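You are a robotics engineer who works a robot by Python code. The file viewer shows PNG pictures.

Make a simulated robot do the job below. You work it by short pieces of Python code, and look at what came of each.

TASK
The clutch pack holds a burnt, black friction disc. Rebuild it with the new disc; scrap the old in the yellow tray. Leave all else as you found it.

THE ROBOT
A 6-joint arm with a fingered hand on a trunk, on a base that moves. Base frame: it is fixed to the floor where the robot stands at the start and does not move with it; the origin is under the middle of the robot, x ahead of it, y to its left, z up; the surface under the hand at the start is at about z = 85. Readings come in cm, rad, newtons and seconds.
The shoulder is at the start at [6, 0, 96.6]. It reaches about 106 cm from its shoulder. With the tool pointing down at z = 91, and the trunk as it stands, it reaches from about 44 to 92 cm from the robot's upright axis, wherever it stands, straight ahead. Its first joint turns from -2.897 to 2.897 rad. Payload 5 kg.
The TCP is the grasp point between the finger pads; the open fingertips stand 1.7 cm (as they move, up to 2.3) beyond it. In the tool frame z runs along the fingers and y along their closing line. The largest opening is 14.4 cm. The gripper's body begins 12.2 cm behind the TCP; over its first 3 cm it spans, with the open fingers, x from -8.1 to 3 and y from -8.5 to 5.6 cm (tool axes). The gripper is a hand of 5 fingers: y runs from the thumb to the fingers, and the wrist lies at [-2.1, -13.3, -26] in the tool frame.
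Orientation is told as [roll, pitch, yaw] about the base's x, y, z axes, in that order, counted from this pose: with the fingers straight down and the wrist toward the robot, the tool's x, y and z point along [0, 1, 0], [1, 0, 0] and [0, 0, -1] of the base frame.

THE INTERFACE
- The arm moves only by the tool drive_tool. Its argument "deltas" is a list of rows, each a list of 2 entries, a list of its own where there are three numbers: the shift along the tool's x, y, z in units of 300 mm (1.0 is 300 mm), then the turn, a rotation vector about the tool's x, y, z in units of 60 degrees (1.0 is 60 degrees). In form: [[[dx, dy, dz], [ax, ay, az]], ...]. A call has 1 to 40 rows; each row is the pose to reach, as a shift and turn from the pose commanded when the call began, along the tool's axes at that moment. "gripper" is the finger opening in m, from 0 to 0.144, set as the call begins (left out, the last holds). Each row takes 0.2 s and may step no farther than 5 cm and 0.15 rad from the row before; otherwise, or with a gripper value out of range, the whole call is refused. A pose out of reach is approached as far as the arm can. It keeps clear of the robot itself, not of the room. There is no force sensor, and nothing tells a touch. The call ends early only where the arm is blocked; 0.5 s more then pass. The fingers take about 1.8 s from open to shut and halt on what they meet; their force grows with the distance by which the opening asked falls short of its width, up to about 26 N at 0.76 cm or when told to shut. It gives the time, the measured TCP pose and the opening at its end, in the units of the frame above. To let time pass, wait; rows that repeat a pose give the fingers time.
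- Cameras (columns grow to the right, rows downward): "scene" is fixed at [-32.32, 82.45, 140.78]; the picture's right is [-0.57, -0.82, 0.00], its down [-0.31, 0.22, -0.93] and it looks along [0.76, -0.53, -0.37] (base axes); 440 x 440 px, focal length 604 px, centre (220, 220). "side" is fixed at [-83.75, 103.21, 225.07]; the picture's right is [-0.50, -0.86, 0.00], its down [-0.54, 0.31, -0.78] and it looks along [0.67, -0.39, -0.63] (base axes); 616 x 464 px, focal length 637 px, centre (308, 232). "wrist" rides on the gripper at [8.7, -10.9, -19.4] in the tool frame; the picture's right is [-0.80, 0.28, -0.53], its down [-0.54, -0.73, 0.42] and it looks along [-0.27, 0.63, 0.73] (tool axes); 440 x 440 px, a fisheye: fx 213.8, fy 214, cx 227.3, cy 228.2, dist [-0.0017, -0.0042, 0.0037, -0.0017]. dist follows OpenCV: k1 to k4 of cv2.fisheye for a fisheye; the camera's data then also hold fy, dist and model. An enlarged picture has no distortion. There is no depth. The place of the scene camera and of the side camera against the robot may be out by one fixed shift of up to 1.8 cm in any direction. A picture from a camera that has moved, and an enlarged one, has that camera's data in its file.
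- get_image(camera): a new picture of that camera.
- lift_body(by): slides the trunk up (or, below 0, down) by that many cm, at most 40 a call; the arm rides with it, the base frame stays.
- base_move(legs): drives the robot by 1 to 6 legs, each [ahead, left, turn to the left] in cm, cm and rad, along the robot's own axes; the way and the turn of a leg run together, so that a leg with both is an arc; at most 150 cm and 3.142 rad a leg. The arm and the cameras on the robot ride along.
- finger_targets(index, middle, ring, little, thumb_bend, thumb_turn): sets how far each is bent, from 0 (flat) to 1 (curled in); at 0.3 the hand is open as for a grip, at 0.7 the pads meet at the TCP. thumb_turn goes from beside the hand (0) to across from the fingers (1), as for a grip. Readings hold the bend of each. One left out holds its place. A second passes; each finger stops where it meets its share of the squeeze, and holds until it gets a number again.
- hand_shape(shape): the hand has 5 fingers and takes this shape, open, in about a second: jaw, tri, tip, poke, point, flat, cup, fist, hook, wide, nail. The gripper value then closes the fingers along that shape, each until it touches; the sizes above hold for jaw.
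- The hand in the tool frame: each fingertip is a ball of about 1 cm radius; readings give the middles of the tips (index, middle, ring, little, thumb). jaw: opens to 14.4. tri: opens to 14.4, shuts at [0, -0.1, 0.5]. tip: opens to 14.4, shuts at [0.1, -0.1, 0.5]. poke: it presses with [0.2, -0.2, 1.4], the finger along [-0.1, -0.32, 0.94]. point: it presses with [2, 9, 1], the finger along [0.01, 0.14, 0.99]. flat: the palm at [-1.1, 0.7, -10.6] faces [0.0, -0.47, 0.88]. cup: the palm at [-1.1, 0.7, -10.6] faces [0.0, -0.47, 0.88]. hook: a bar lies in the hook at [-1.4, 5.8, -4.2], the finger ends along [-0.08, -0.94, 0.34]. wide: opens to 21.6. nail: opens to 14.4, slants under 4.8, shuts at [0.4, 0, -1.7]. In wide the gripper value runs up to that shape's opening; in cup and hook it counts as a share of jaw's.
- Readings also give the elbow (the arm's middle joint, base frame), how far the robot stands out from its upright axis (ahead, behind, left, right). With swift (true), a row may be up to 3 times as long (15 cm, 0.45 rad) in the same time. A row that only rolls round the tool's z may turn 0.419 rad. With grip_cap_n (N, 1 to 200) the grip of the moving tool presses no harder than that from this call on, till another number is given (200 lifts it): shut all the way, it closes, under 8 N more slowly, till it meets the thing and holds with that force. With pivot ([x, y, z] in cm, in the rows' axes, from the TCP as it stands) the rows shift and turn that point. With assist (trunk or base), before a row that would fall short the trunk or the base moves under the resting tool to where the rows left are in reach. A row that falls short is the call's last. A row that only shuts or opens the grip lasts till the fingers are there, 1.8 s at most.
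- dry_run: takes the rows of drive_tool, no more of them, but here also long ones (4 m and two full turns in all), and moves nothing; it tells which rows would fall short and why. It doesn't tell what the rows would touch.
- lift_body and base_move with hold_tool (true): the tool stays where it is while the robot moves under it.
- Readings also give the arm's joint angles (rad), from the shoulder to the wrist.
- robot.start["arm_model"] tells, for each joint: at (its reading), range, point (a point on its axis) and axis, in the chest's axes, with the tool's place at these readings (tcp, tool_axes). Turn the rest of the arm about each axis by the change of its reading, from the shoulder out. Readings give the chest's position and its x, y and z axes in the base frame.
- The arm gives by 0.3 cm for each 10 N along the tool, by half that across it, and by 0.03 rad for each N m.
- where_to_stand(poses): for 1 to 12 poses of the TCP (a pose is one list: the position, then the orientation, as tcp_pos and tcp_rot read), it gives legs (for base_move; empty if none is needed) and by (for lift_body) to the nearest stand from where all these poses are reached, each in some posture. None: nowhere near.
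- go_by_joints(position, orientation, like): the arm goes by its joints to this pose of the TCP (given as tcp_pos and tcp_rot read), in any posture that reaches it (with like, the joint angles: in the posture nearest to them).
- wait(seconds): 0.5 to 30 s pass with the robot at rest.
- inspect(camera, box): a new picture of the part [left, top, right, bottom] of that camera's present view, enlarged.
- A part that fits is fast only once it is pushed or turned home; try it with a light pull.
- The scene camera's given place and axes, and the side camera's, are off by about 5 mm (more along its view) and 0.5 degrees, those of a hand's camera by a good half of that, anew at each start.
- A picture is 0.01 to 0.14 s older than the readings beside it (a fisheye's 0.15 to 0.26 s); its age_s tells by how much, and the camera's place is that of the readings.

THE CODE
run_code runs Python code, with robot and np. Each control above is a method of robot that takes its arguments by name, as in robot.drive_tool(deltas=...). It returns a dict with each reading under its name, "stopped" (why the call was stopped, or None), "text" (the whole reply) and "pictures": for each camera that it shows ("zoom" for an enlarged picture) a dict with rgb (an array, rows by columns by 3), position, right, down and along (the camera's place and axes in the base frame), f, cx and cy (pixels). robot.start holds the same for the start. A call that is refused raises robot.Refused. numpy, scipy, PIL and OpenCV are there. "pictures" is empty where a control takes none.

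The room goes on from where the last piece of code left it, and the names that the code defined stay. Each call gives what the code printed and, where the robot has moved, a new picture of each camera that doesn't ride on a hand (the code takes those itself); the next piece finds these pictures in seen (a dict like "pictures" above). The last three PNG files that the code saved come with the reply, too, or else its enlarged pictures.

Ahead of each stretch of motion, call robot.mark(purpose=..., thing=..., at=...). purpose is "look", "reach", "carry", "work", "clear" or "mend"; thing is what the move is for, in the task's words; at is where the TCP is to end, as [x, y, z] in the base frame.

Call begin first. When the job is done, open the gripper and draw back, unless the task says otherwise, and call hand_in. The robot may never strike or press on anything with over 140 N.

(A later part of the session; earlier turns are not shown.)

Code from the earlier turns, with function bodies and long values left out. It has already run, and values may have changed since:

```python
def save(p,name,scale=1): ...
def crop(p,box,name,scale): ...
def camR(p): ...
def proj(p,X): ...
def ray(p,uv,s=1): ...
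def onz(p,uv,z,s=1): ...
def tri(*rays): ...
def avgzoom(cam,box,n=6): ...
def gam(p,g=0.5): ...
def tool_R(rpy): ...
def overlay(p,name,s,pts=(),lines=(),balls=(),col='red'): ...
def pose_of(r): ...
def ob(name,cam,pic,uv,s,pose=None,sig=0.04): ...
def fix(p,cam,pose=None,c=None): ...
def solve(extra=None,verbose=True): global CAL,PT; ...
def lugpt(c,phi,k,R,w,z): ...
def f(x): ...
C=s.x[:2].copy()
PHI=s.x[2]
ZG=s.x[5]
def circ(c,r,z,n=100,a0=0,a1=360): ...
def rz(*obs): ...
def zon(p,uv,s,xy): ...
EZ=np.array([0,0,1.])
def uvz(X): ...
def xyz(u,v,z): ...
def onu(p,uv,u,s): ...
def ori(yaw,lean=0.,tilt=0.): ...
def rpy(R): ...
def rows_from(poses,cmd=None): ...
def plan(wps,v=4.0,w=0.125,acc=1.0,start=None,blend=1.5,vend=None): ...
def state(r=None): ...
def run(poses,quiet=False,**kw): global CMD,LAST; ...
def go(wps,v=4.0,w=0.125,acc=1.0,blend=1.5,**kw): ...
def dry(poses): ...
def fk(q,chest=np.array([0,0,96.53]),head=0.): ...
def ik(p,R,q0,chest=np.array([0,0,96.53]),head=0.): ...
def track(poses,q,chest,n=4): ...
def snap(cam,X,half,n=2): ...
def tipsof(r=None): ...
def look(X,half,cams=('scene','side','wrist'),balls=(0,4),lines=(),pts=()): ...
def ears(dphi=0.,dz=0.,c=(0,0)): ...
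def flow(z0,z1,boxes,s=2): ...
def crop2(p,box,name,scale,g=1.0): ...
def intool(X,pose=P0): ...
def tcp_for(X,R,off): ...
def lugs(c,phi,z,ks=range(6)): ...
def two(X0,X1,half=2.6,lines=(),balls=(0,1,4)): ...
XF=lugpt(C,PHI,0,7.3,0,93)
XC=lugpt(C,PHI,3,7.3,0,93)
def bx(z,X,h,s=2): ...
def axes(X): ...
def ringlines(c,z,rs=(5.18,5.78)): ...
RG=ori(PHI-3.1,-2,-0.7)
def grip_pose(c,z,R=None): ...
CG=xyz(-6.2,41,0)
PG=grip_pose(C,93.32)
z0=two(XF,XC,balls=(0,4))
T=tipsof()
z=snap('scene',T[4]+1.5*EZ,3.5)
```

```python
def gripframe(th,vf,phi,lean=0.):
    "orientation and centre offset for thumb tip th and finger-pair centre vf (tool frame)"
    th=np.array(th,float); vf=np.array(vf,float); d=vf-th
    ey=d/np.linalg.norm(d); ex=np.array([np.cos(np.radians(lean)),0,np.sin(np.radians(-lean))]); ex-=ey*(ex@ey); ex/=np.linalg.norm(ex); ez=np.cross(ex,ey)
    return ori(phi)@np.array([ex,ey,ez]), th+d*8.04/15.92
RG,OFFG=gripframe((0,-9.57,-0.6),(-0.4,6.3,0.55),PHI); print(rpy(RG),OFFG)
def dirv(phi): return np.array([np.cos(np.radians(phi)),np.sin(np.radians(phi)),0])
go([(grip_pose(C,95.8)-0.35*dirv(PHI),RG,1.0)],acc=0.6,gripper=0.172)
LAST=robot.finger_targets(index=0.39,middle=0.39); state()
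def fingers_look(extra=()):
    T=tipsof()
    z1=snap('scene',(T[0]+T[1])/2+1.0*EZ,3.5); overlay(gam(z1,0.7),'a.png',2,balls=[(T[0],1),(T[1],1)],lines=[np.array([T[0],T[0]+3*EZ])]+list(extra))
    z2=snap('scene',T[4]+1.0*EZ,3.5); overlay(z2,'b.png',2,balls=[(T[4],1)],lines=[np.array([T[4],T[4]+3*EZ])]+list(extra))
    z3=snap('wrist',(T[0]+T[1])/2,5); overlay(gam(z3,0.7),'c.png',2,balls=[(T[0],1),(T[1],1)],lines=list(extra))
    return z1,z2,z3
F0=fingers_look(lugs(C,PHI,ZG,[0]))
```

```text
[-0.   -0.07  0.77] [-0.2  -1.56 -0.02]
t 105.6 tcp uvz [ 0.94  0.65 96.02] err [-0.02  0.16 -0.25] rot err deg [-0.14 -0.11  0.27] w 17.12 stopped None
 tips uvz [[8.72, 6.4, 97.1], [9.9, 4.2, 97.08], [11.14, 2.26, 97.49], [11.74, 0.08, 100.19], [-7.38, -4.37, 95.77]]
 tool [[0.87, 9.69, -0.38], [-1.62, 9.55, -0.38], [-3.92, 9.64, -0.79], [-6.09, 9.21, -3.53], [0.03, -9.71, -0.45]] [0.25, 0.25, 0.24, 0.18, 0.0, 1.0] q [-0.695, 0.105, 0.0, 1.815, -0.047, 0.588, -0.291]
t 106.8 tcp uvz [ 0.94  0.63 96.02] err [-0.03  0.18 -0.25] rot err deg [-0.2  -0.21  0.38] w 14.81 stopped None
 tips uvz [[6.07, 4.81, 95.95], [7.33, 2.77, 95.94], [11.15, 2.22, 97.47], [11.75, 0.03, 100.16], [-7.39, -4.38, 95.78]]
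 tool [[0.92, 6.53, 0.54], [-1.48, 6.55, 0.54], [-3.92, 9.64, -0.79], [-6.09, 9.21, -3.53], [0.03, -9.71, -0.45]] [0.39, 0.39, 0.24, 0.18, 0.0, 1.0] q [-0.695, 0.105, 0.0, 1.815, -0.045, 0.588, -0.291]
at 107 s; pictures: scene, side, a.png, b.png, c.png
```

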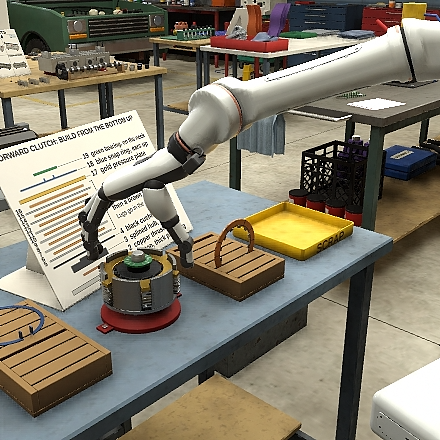

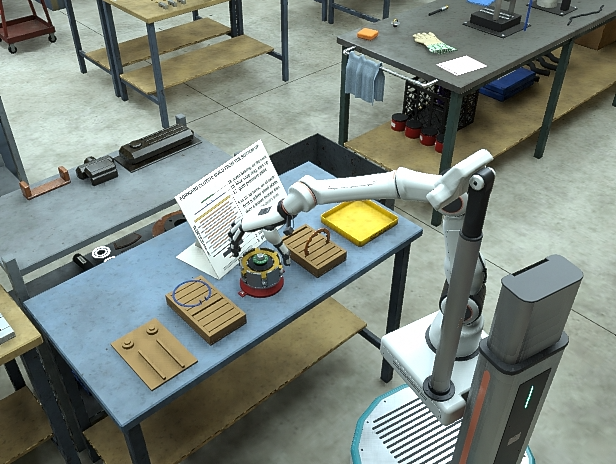

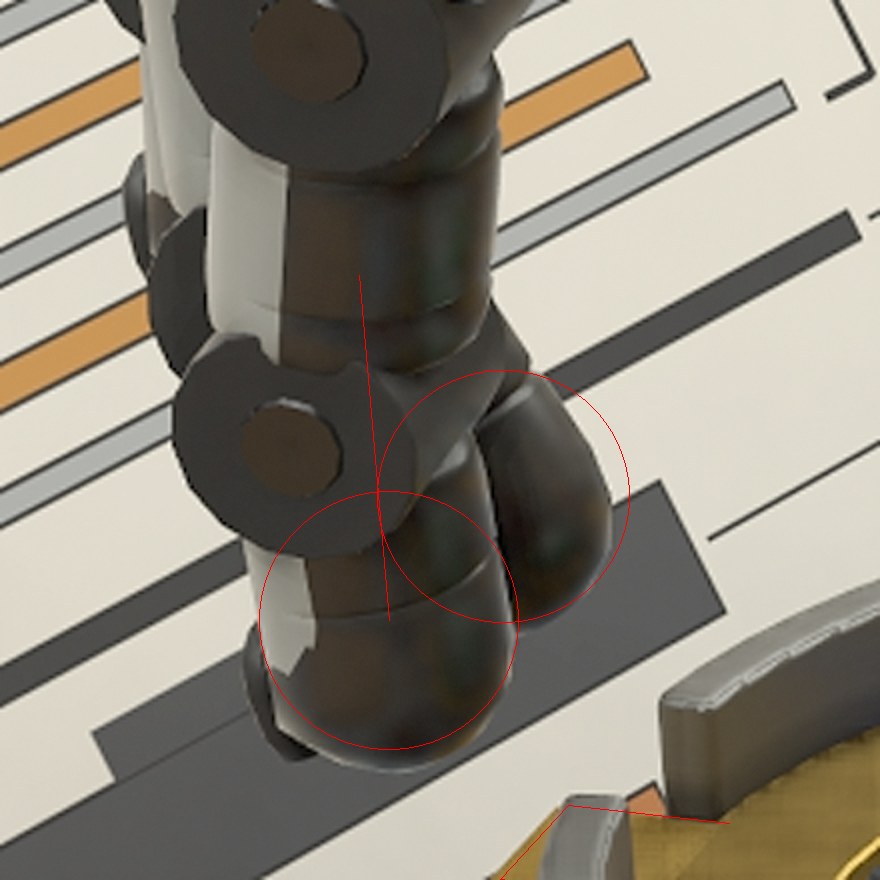

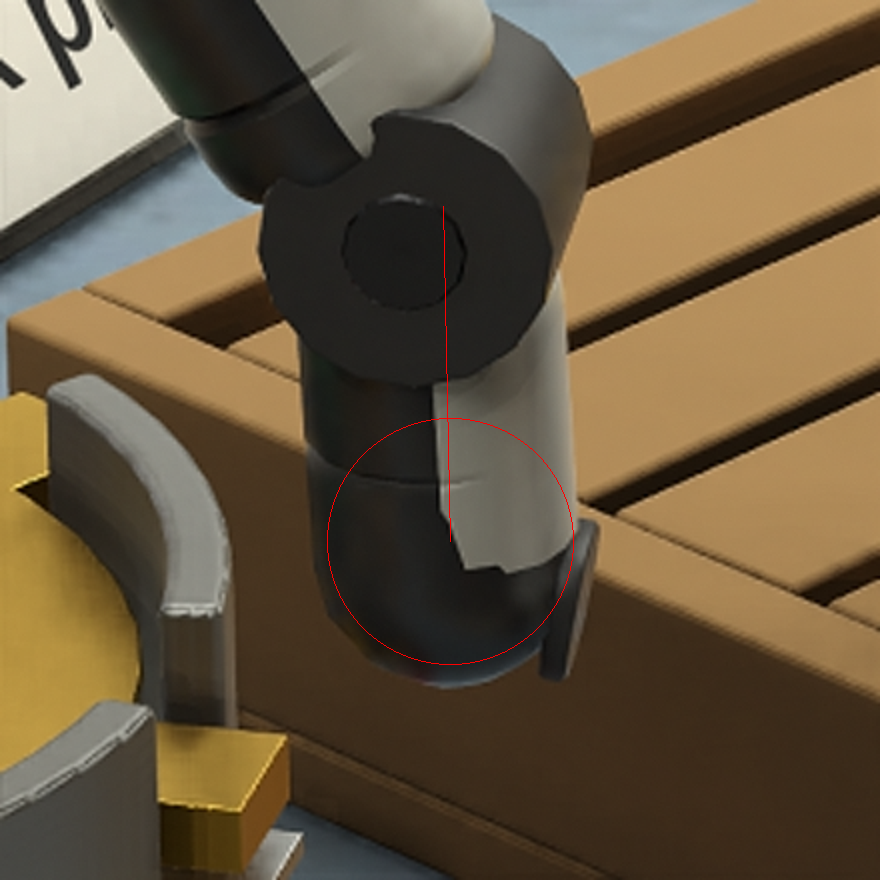

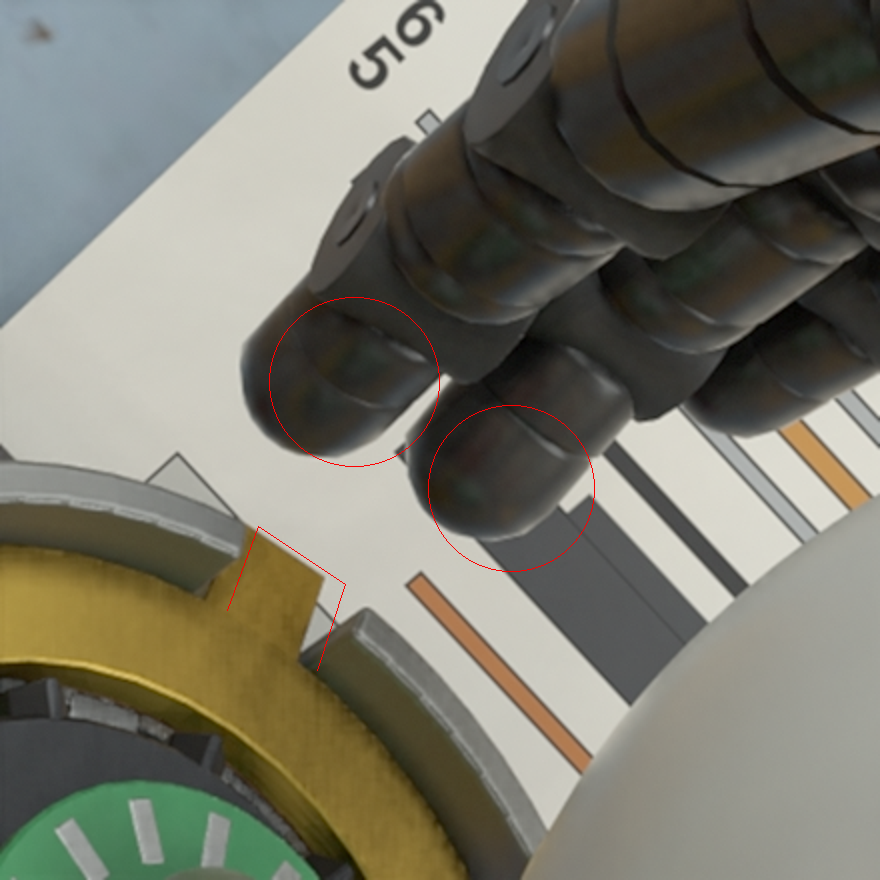

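```python
THT=(0,-9.65,-0.45); VFT=(-0.3,6.25,0.52)
RG,OFFG=gripframe(THT,VFT,PHI)
def gpose(c,z,phi,push=0.15):
    R,off=gripframe(THT,VFT,phi); return np.r_[c[:2],z-0.04]-R@off+push*dirv(phi),R
FOPEN=dict(index=0.358,middle=0.372); FSHUT=dict(index=0.427,middle=0.432)
LAST=robot.finger_targets(**FOPEN)
go([(*gpose(C,93.45,PHI,-0.35),1.0),(*gpose(C,93.22,PHI,-0.3),0.5),(*gpose(C,93.22,PHI),0.4)],acc=0.5,blend=0)
zt0=snap('scene',XC,2.6)
LAST=robot.finger_targets(**FSHUT); state()
G2=two(XF,XC,balls=(0,1,4))
print(flow(zt0,G2[1],[(450,380,700,600),(250,380,350,490)]))
z=snap('wrist',xyz(0,0,93),10); save(z,'c.png',2)
```

```text
t 109.2 tcp uvz [ 1.46  1.08 93.31] err [-0.03 -0.04  0.01] rot err deg [-0.25 -0.14  0.02] w 15.6 stopped None
 tips uvz [[7.19, 5.59, 93.16], [8.18, 3.39, 93.17], [11.69, 2.68, 94.67], [12.31, 0.5, 97.36], [-6.83, -3.99, 93.36]]
 tool [[0.89, 7.21, 0.6], [-1.5, 6.92, 0.56], [-3.92, 9.64, -0.79], [-6.09, 9.21, -3.53], [-0.04, -9.7, -0.64]] [0.35, 0.37, 0.24, 0.18, 0.0, 1.0] q [-0.696, 0.145, 0.0, 1.826, -0.031, 0.541, -0.283]
t 110.4 tcp uvz [ 1.43  0.93 93.45] err [ 0.    0.11 -0.13] rot err deg [-0.24  0.06  0.14] w 14.56 stopped None
 tips uvz [[6.38, 4.98, 93.25], [6.9, 2.37, 93.12], [11.65, 2.51, 94.84], [12.26, 0.33, 97.54], [-6.88, -4.12, 93.47]]
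 tool [[0.91, 6.3, 0.61], [-1.59, 5.4, 0.67], [-3.92, 9.64, -0.79], [-6.09, 9.21, -3.53], [-0.04, -9.7, -0.64]] [0.41, 0.45, 0.24, 0.18, 0.0, 1.0] q [-0.695, 0.145, 0.0, 1.826, -0.033, 0.538, -0.279]
[(-2.1, 1.6, 1.0), (-1.7, -0.0, 0.99)]
at 110 s; pictures: scene, side, a.png, b.png, c.png
```

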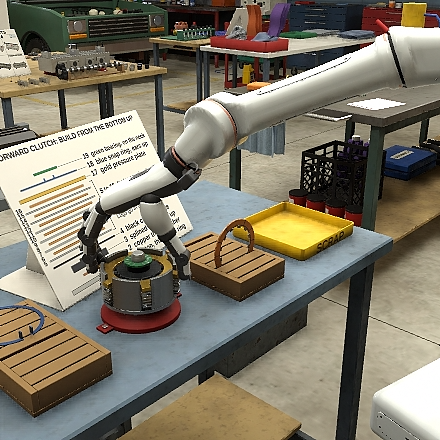

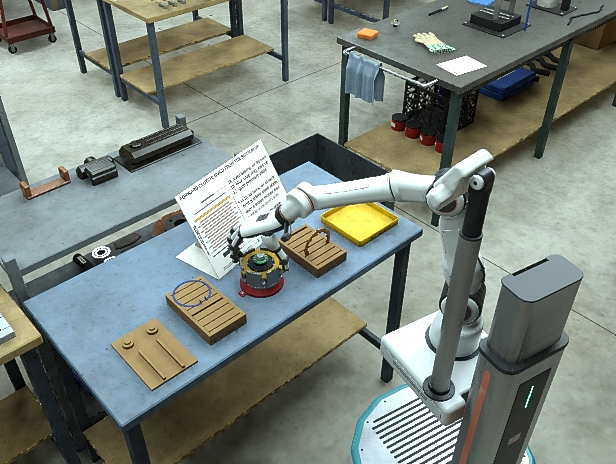

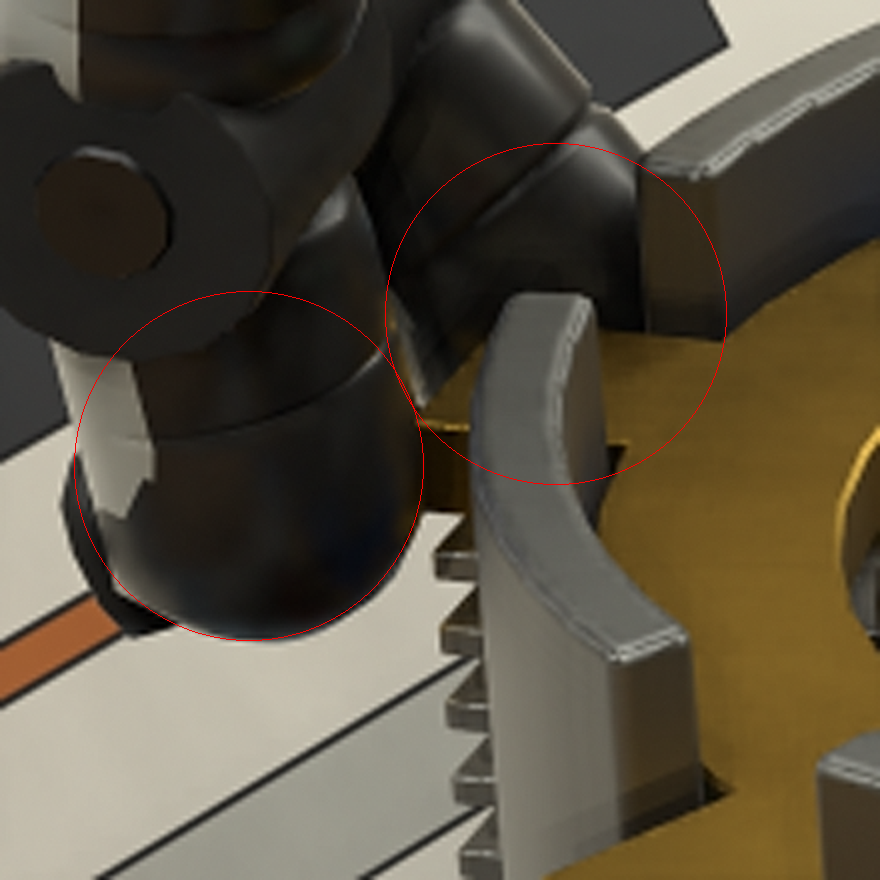

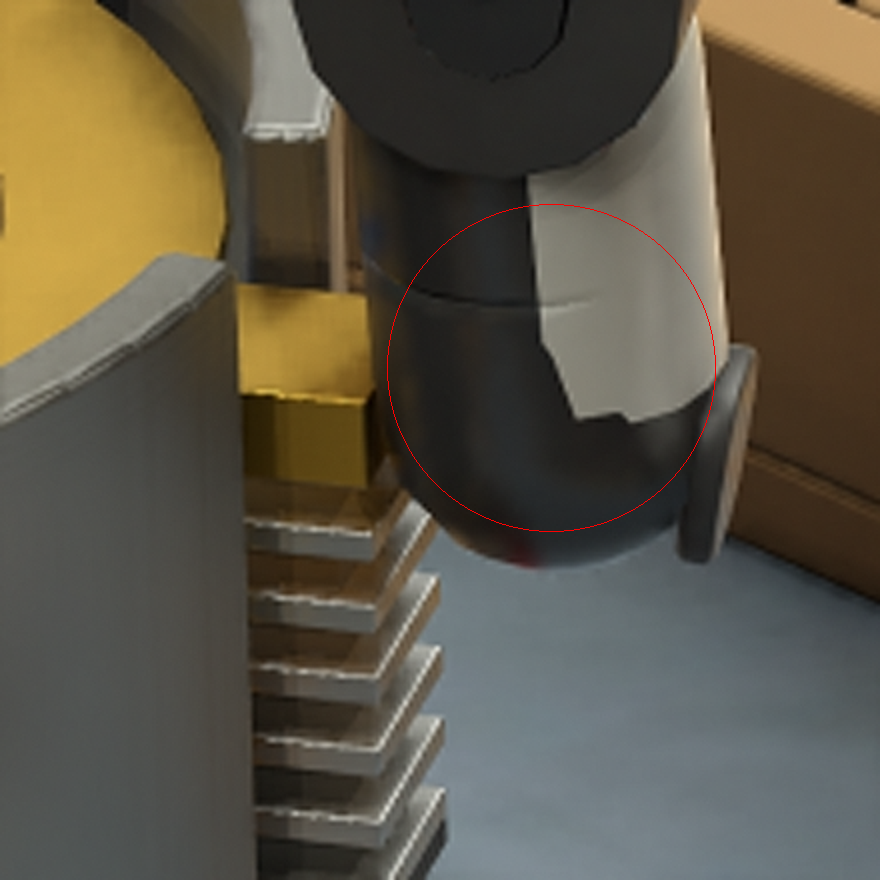

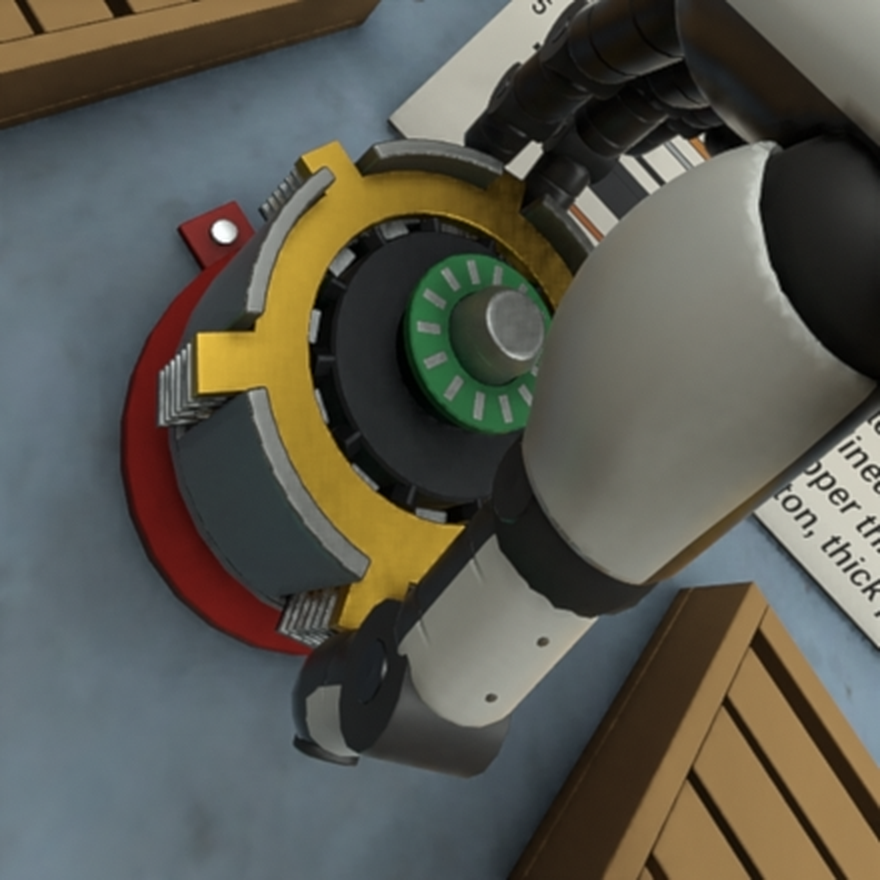

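```python
LAST=robot.finger_targets(index=0.45,middle=0.415); state()
G3=two(XF,XC,balls=(0,1,4))
print(flow(zt0,G3[1],[(450,380,700,600),(250,380,350,490)]))
T=tipsof(); z3=snap('wrist',(T[0]+T[1])/2,4); overlay(gam(z3,0.7),'c.png',2)
```

```text
t 111.2 tcp uvz [ 1.5   0.99 93.39] err [-0.07  0.06 -0.07] rot err deg [-0.08  0.02 -0.02] w 14.4 stopped None
 tips uvz [[6.25, 4.87, 93.18], [7.79, 2.9, 93.21], [11.72, 2.6, 94.77], [12.34, 0.43, 97.48], [-6.87, -4.07, 93.37]]
 tool [[0.86, 6.05, 0.59], [-1.62, 6.34, 0.57], [-3.92, 9.64, -0.79], [-6.09, 9.21, -3.53], [0.02, -9.77, -0.59]] [0.42, 0.4, 0.24, 0.18, 0.0, 1.0] q [-0.695, 0.147, 0.0, 1.824, -0.031, 0.541, -0.283]
[(1.3, 4.7, 0.99), (-8.7, 0.4, 0.97)]
at 111 s; pictures: scene, side, a.png, b.png, c.png
```

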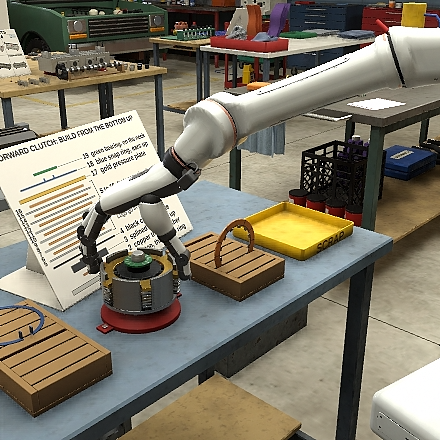

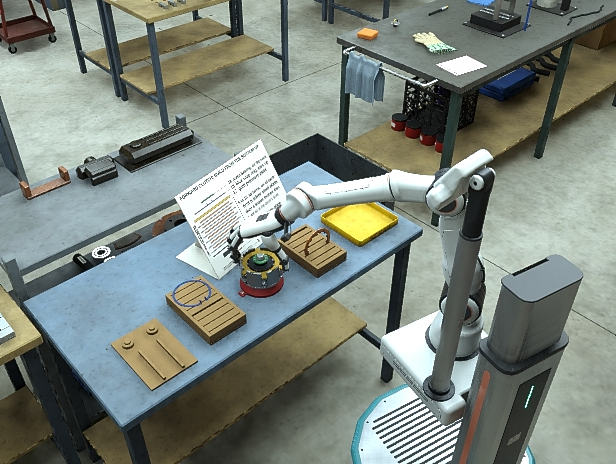

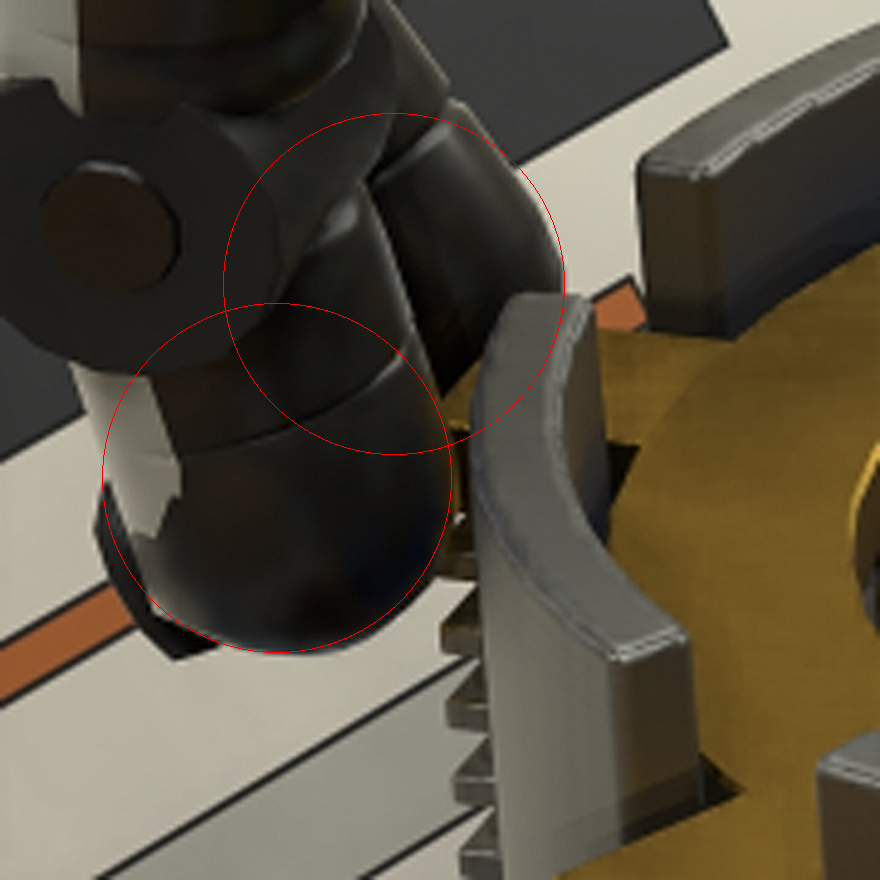

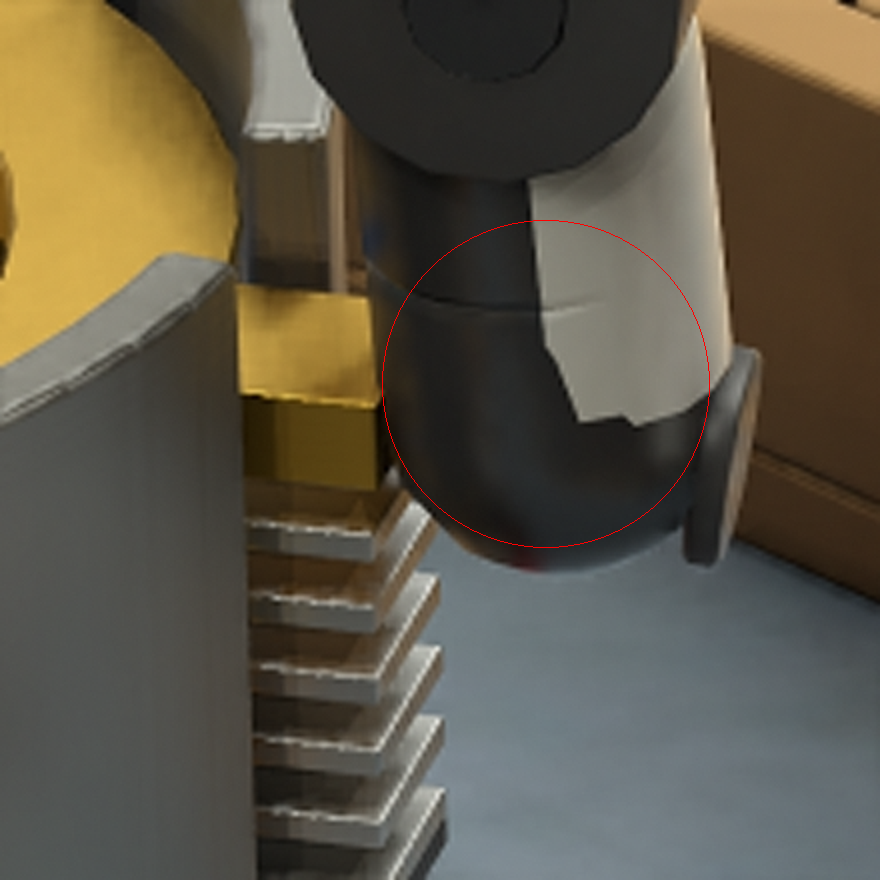

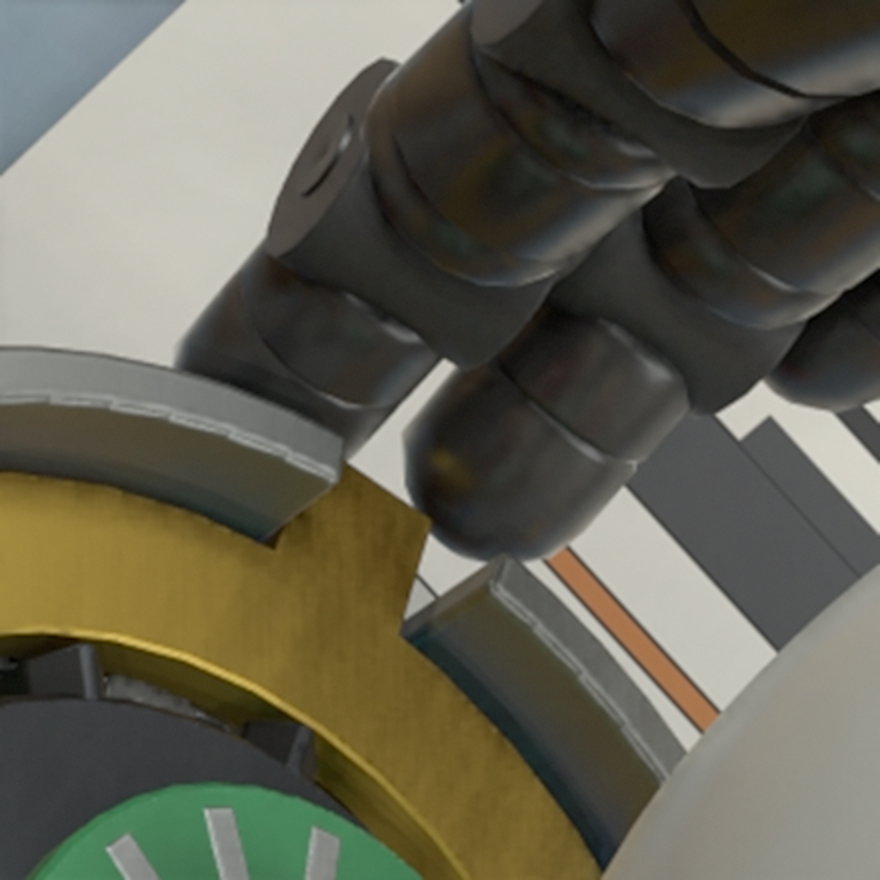

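```python
LAST=robot.finger_targets(index=0.47,middle=0.435); state()
G3=two(XF,XC,balls=(0,1,4))
print(flow(zt0,G3[1],[(450,380,700,600),(250,380,350,490),(380,0,620,120)]))
T=tipsof(); z3=snap('wrist',(T[0]+T[1])/2,4); overlay(gam(z3,0.7),'c.png',2)
```

```text
t 112.1 tcp uvz [ 1.51  1.13 93.49] err [-0.07 -0.09 -0.17] rot err deg [-0.29  0.03 -0.32] w 13.73 stopped None
 tips uvz [[5.6, 4.79, 93.25], [7.43, 2.98, 93.33], [11.72, 2.79, 94.88], [12.34, 0.61, 97.58], [-6.85, -3.97, 93.45]]
 tool [[0.98, 5.38, 0.59], [-1.52, 6.0, 0.54], [-3.92, 9.64, -0.79], [-6.09, 9.21, -3.53], [0.02, -9.77, -0.59]] [0.45, 0.42, 0.24, 0.18, 0.0, 1.0] q [-0.695, 0.147, 0.0, 1.824, -0.021, 0.539, -0.297]
[(-3.6, 5.6, 0.99), (3.5, 4.2, 0.98), (-11.3, 6.5, 0.91)]
at 112 s; pictures: scene, side, a.png, b.png, c.png
```

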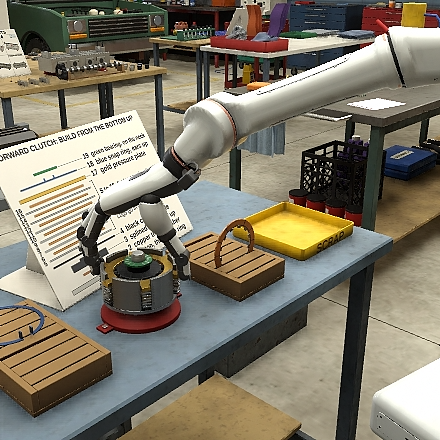

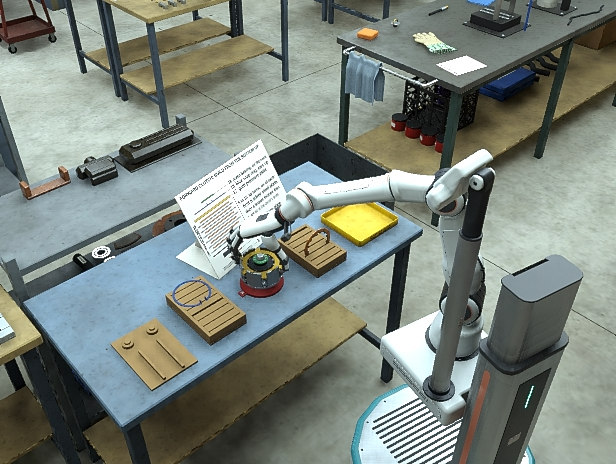

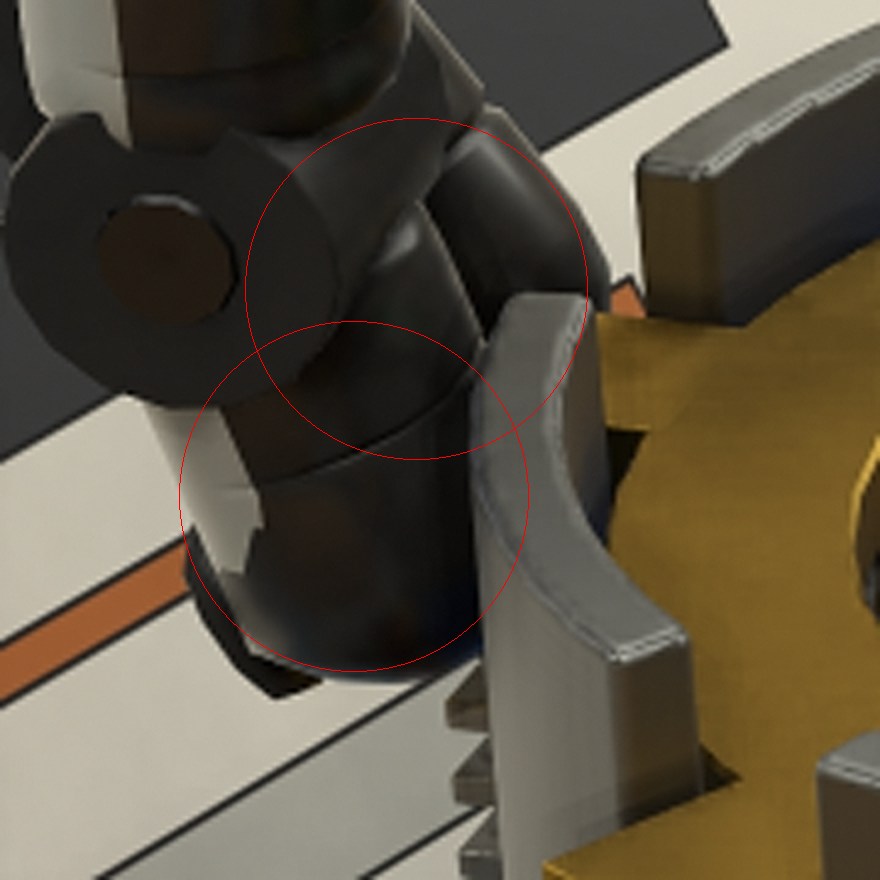

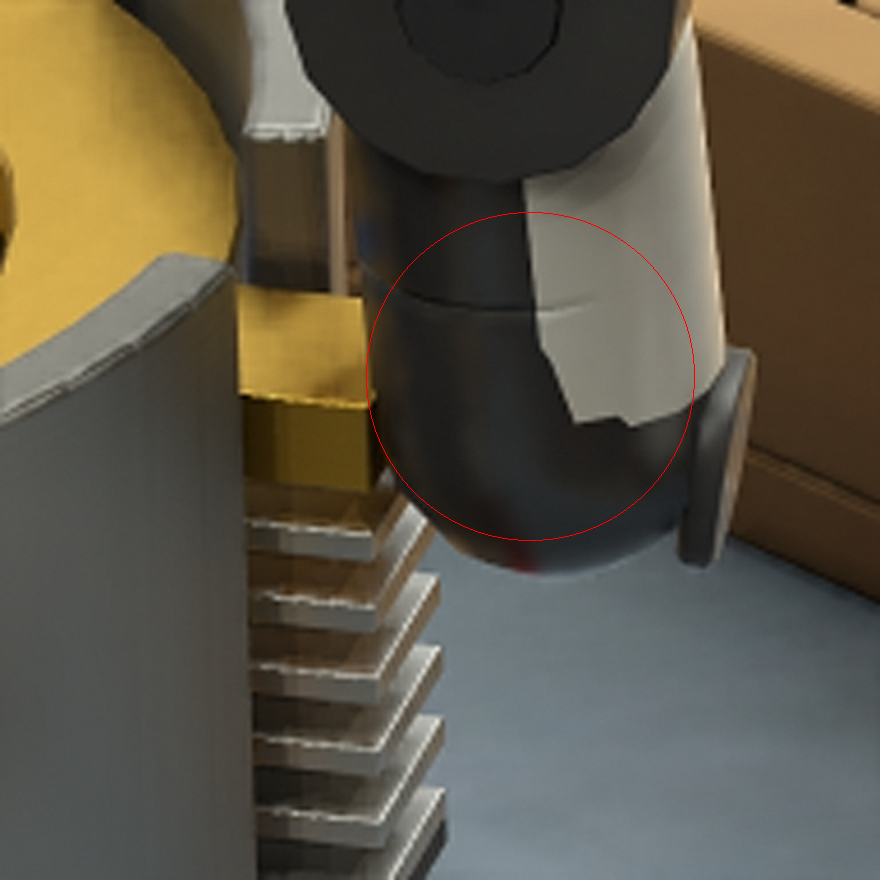

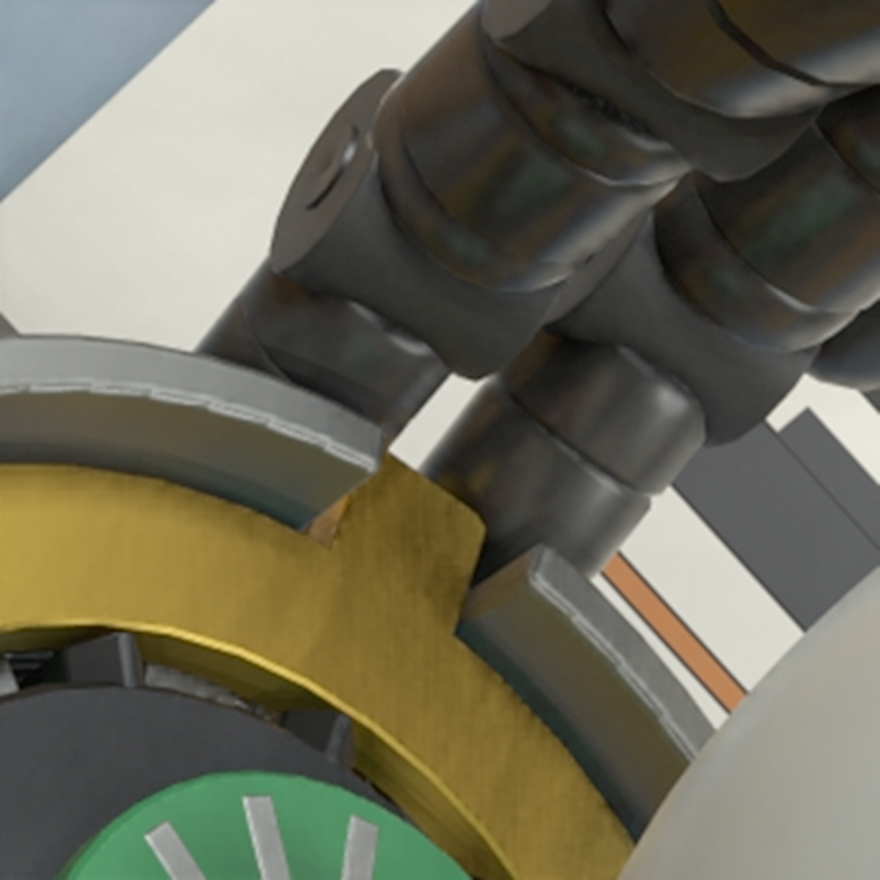

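```python
THT=(0,-9.7,-0.52); VFT=(0.88,6.25,0.58)
FOPEN=dict(index=0.345); FSHUT=dict(index=0.48)
LAST=robot.finger_targets(index=0.345,middle=0.29)
go([(*gpose(C,93.2,PHI,-0.1),0.5),(*gpose(C,93.2,PHI,0.1),0.4)],acc=0.5,blend=0)
zt0=snap('scene',XC,2.6)
LAST=robot.finger_targets(**FSHUT); state()
G3=two(XF,XC,balls=(0,4))
print(flow(zt0,G3[1],[(450,380,700,600),(250,380,350,490),(380,0,620,120)]))
T=tipsof(); z3=snap('wrist',T[0],4); overlay(gam(z3,0.7),'c.png',2)
```

```text
t 114.9 tcp uvz [ 1.82  0.47 93.41] err [-0.07 -0.07 -0.1 ] rot err deg [ 0.07 -0.02  0.05] w 15.75 stopped None
 tips uvz [[8.1, 4.6, 93.26], [10.33, 2.97, 93.58], [12.12, 1.3, 94.86], [12.55, -0.91, 97.56], [-6.86, -3.93, 93.41]]
 tool [[0.84, 7.45, 0.66], [-1.62, 8.72, 0.43], [-3.92, 9.64, -0.79], [-6.09, 9.21, -3.53], [0.01, -9.71, -0.66]] [0.34, 0.28, 0.24, 0.18, 0.0, 1.0] q [-0.703, 0.138, 0.0, 1.838, -0.152, 0.524, -0.105]
t 116.2 tcp uvz [ 1.83  0.48 93.39] err [-0.08 -0.09 -0.08] rot err deg [ 0.05 -0.09  0.05] w 14.46 stopped None
 tips uvz [[6.9, 4.1, 93.14], [10.35, 2.99, 93.54], [12.14, 1.32, 94.82], [12.57, -0.89, 97.53], [-6.85, -3.92, 93.4]]
 tool [[0.93, 6.13, 0.66], [-1.62, 8.72, 0.43], [-3.92, 9.64, -0.79], [-6.09, 9.21, -3.53], [0.01, -9.71, -0.66]] [0.41, 0.28, 0.24, 0.18, 0.0, 1.0] q [-0.705, 0.138, 0.0, 1.838, -0.154, 0.524, -0.105]
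[(-0.5, 2.1, 1.0), (-8.5, 0.2, 0.97), (-4.3, 3.4, 0.93)]
at 116 s; pictures: scene, side, a.png, b.png, c.png
```

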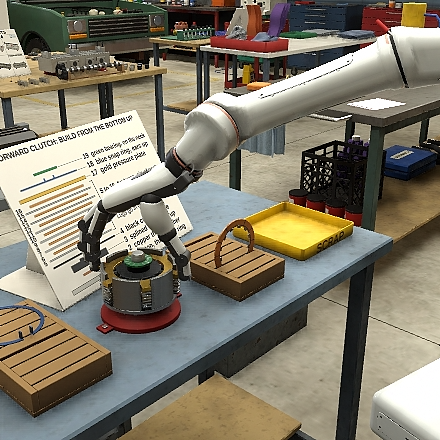

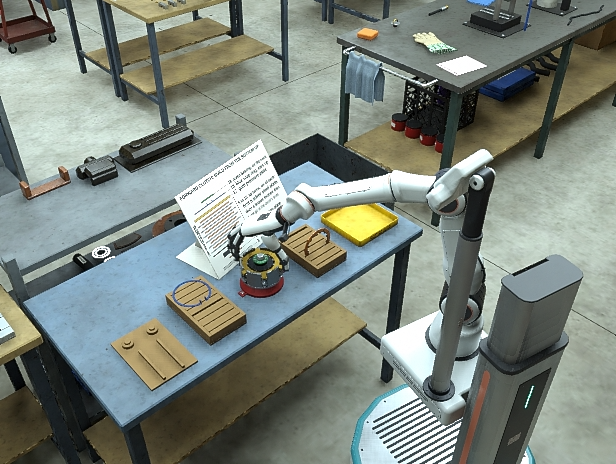

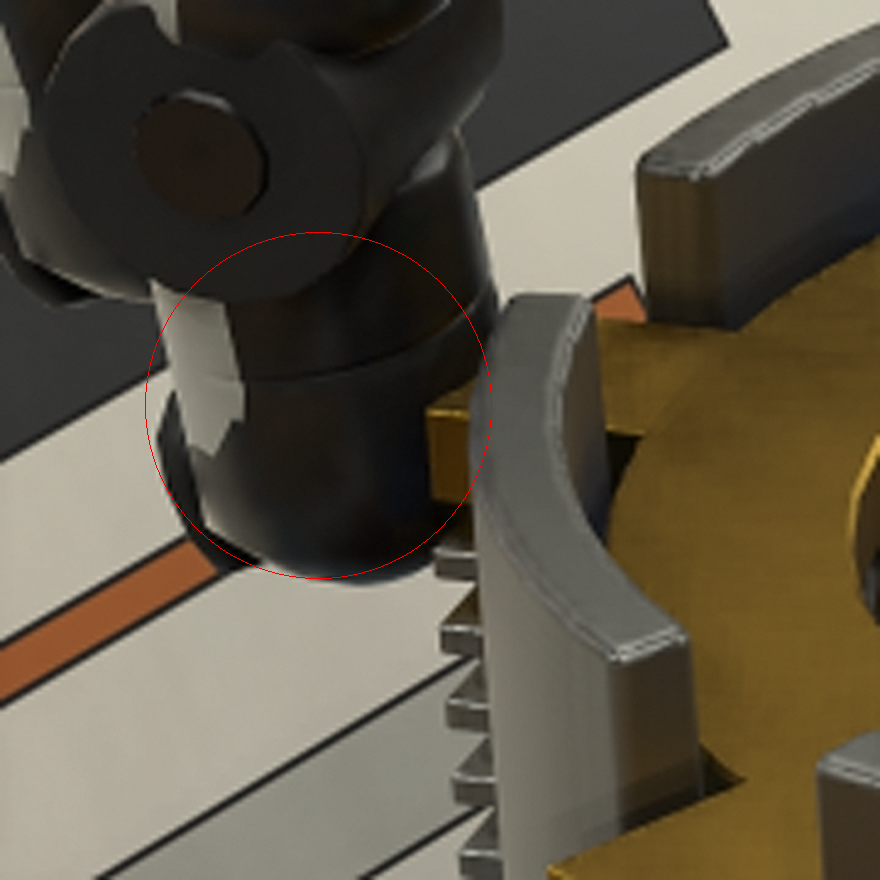

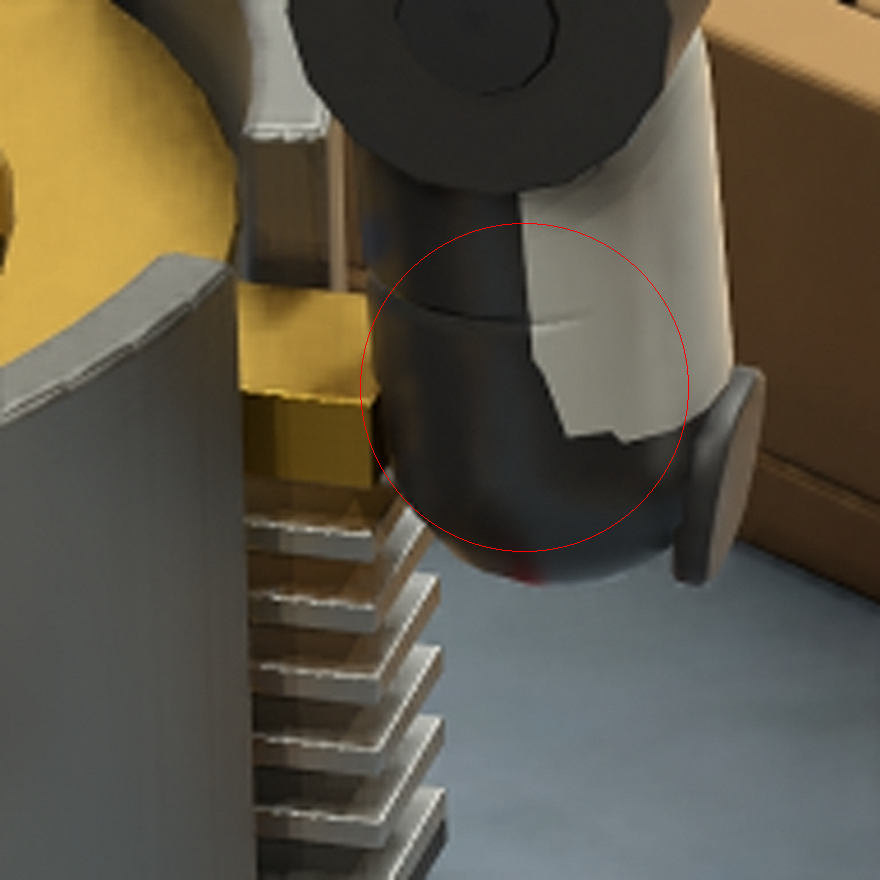

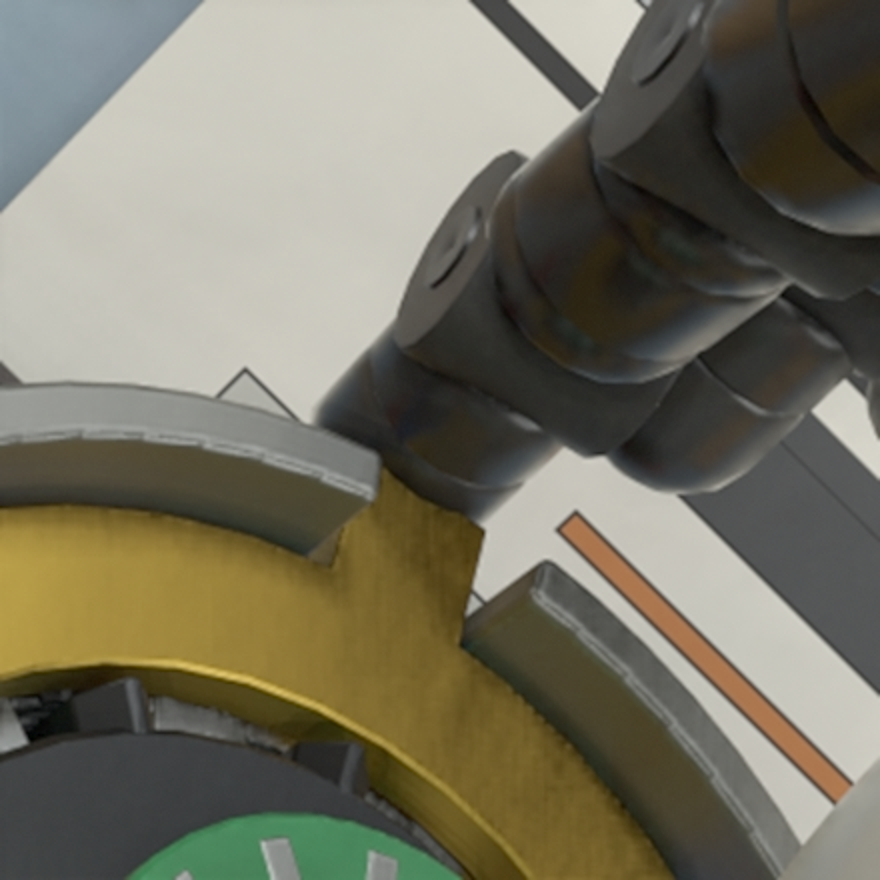

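```python
robot.mark(purpose='carry',thing='gold pressure plate',at=list(gpose(CG,87.05,PHI)[0]))
go([(*gpose(C,95.2,PHI,0.1),0.7)],acc=0.5)
z=snap('scene',xyz(0,0,94.5),10); overlay(z,'a.png',2,lines=lugs(C,PHI,ZG+2))
z=snap('side',xyz(0,0,94.5),8); overlay(z,'b.png',1.6,lines=lugs(C,PHI,ZG+2))
```

```text
t 117.2 tcp uvz [ 1.9   0.4  95.44] err [-0.15  0.   -0.13] rot err deg [0.05 0.03 0.05] w 14.45 stopped None
 tips uvz [[6.97, 4.02, 95.2], [10.41, 2.91, 95.61], [12.2, 1.23, 96.9], [12.63, -0.98, 99.6], [-6.87, -4.01, 95.35]]
 tool [[0.93, 6.13, 0.66], [-1.62, 8.72, 0.43], [-3.92, 9.64, -0.79], [-6.09, 9.21, -3.53], [0.04, -9.79, -0.59]] [0.41, 0.28, 0.24, 0.18, 0.0, 1.0] q [-0.703, 0.12, 0.0, 1.805, -0.164, 0.578, -0.124]
at 117 s; pictures: scene, side, a.png, b.png
```

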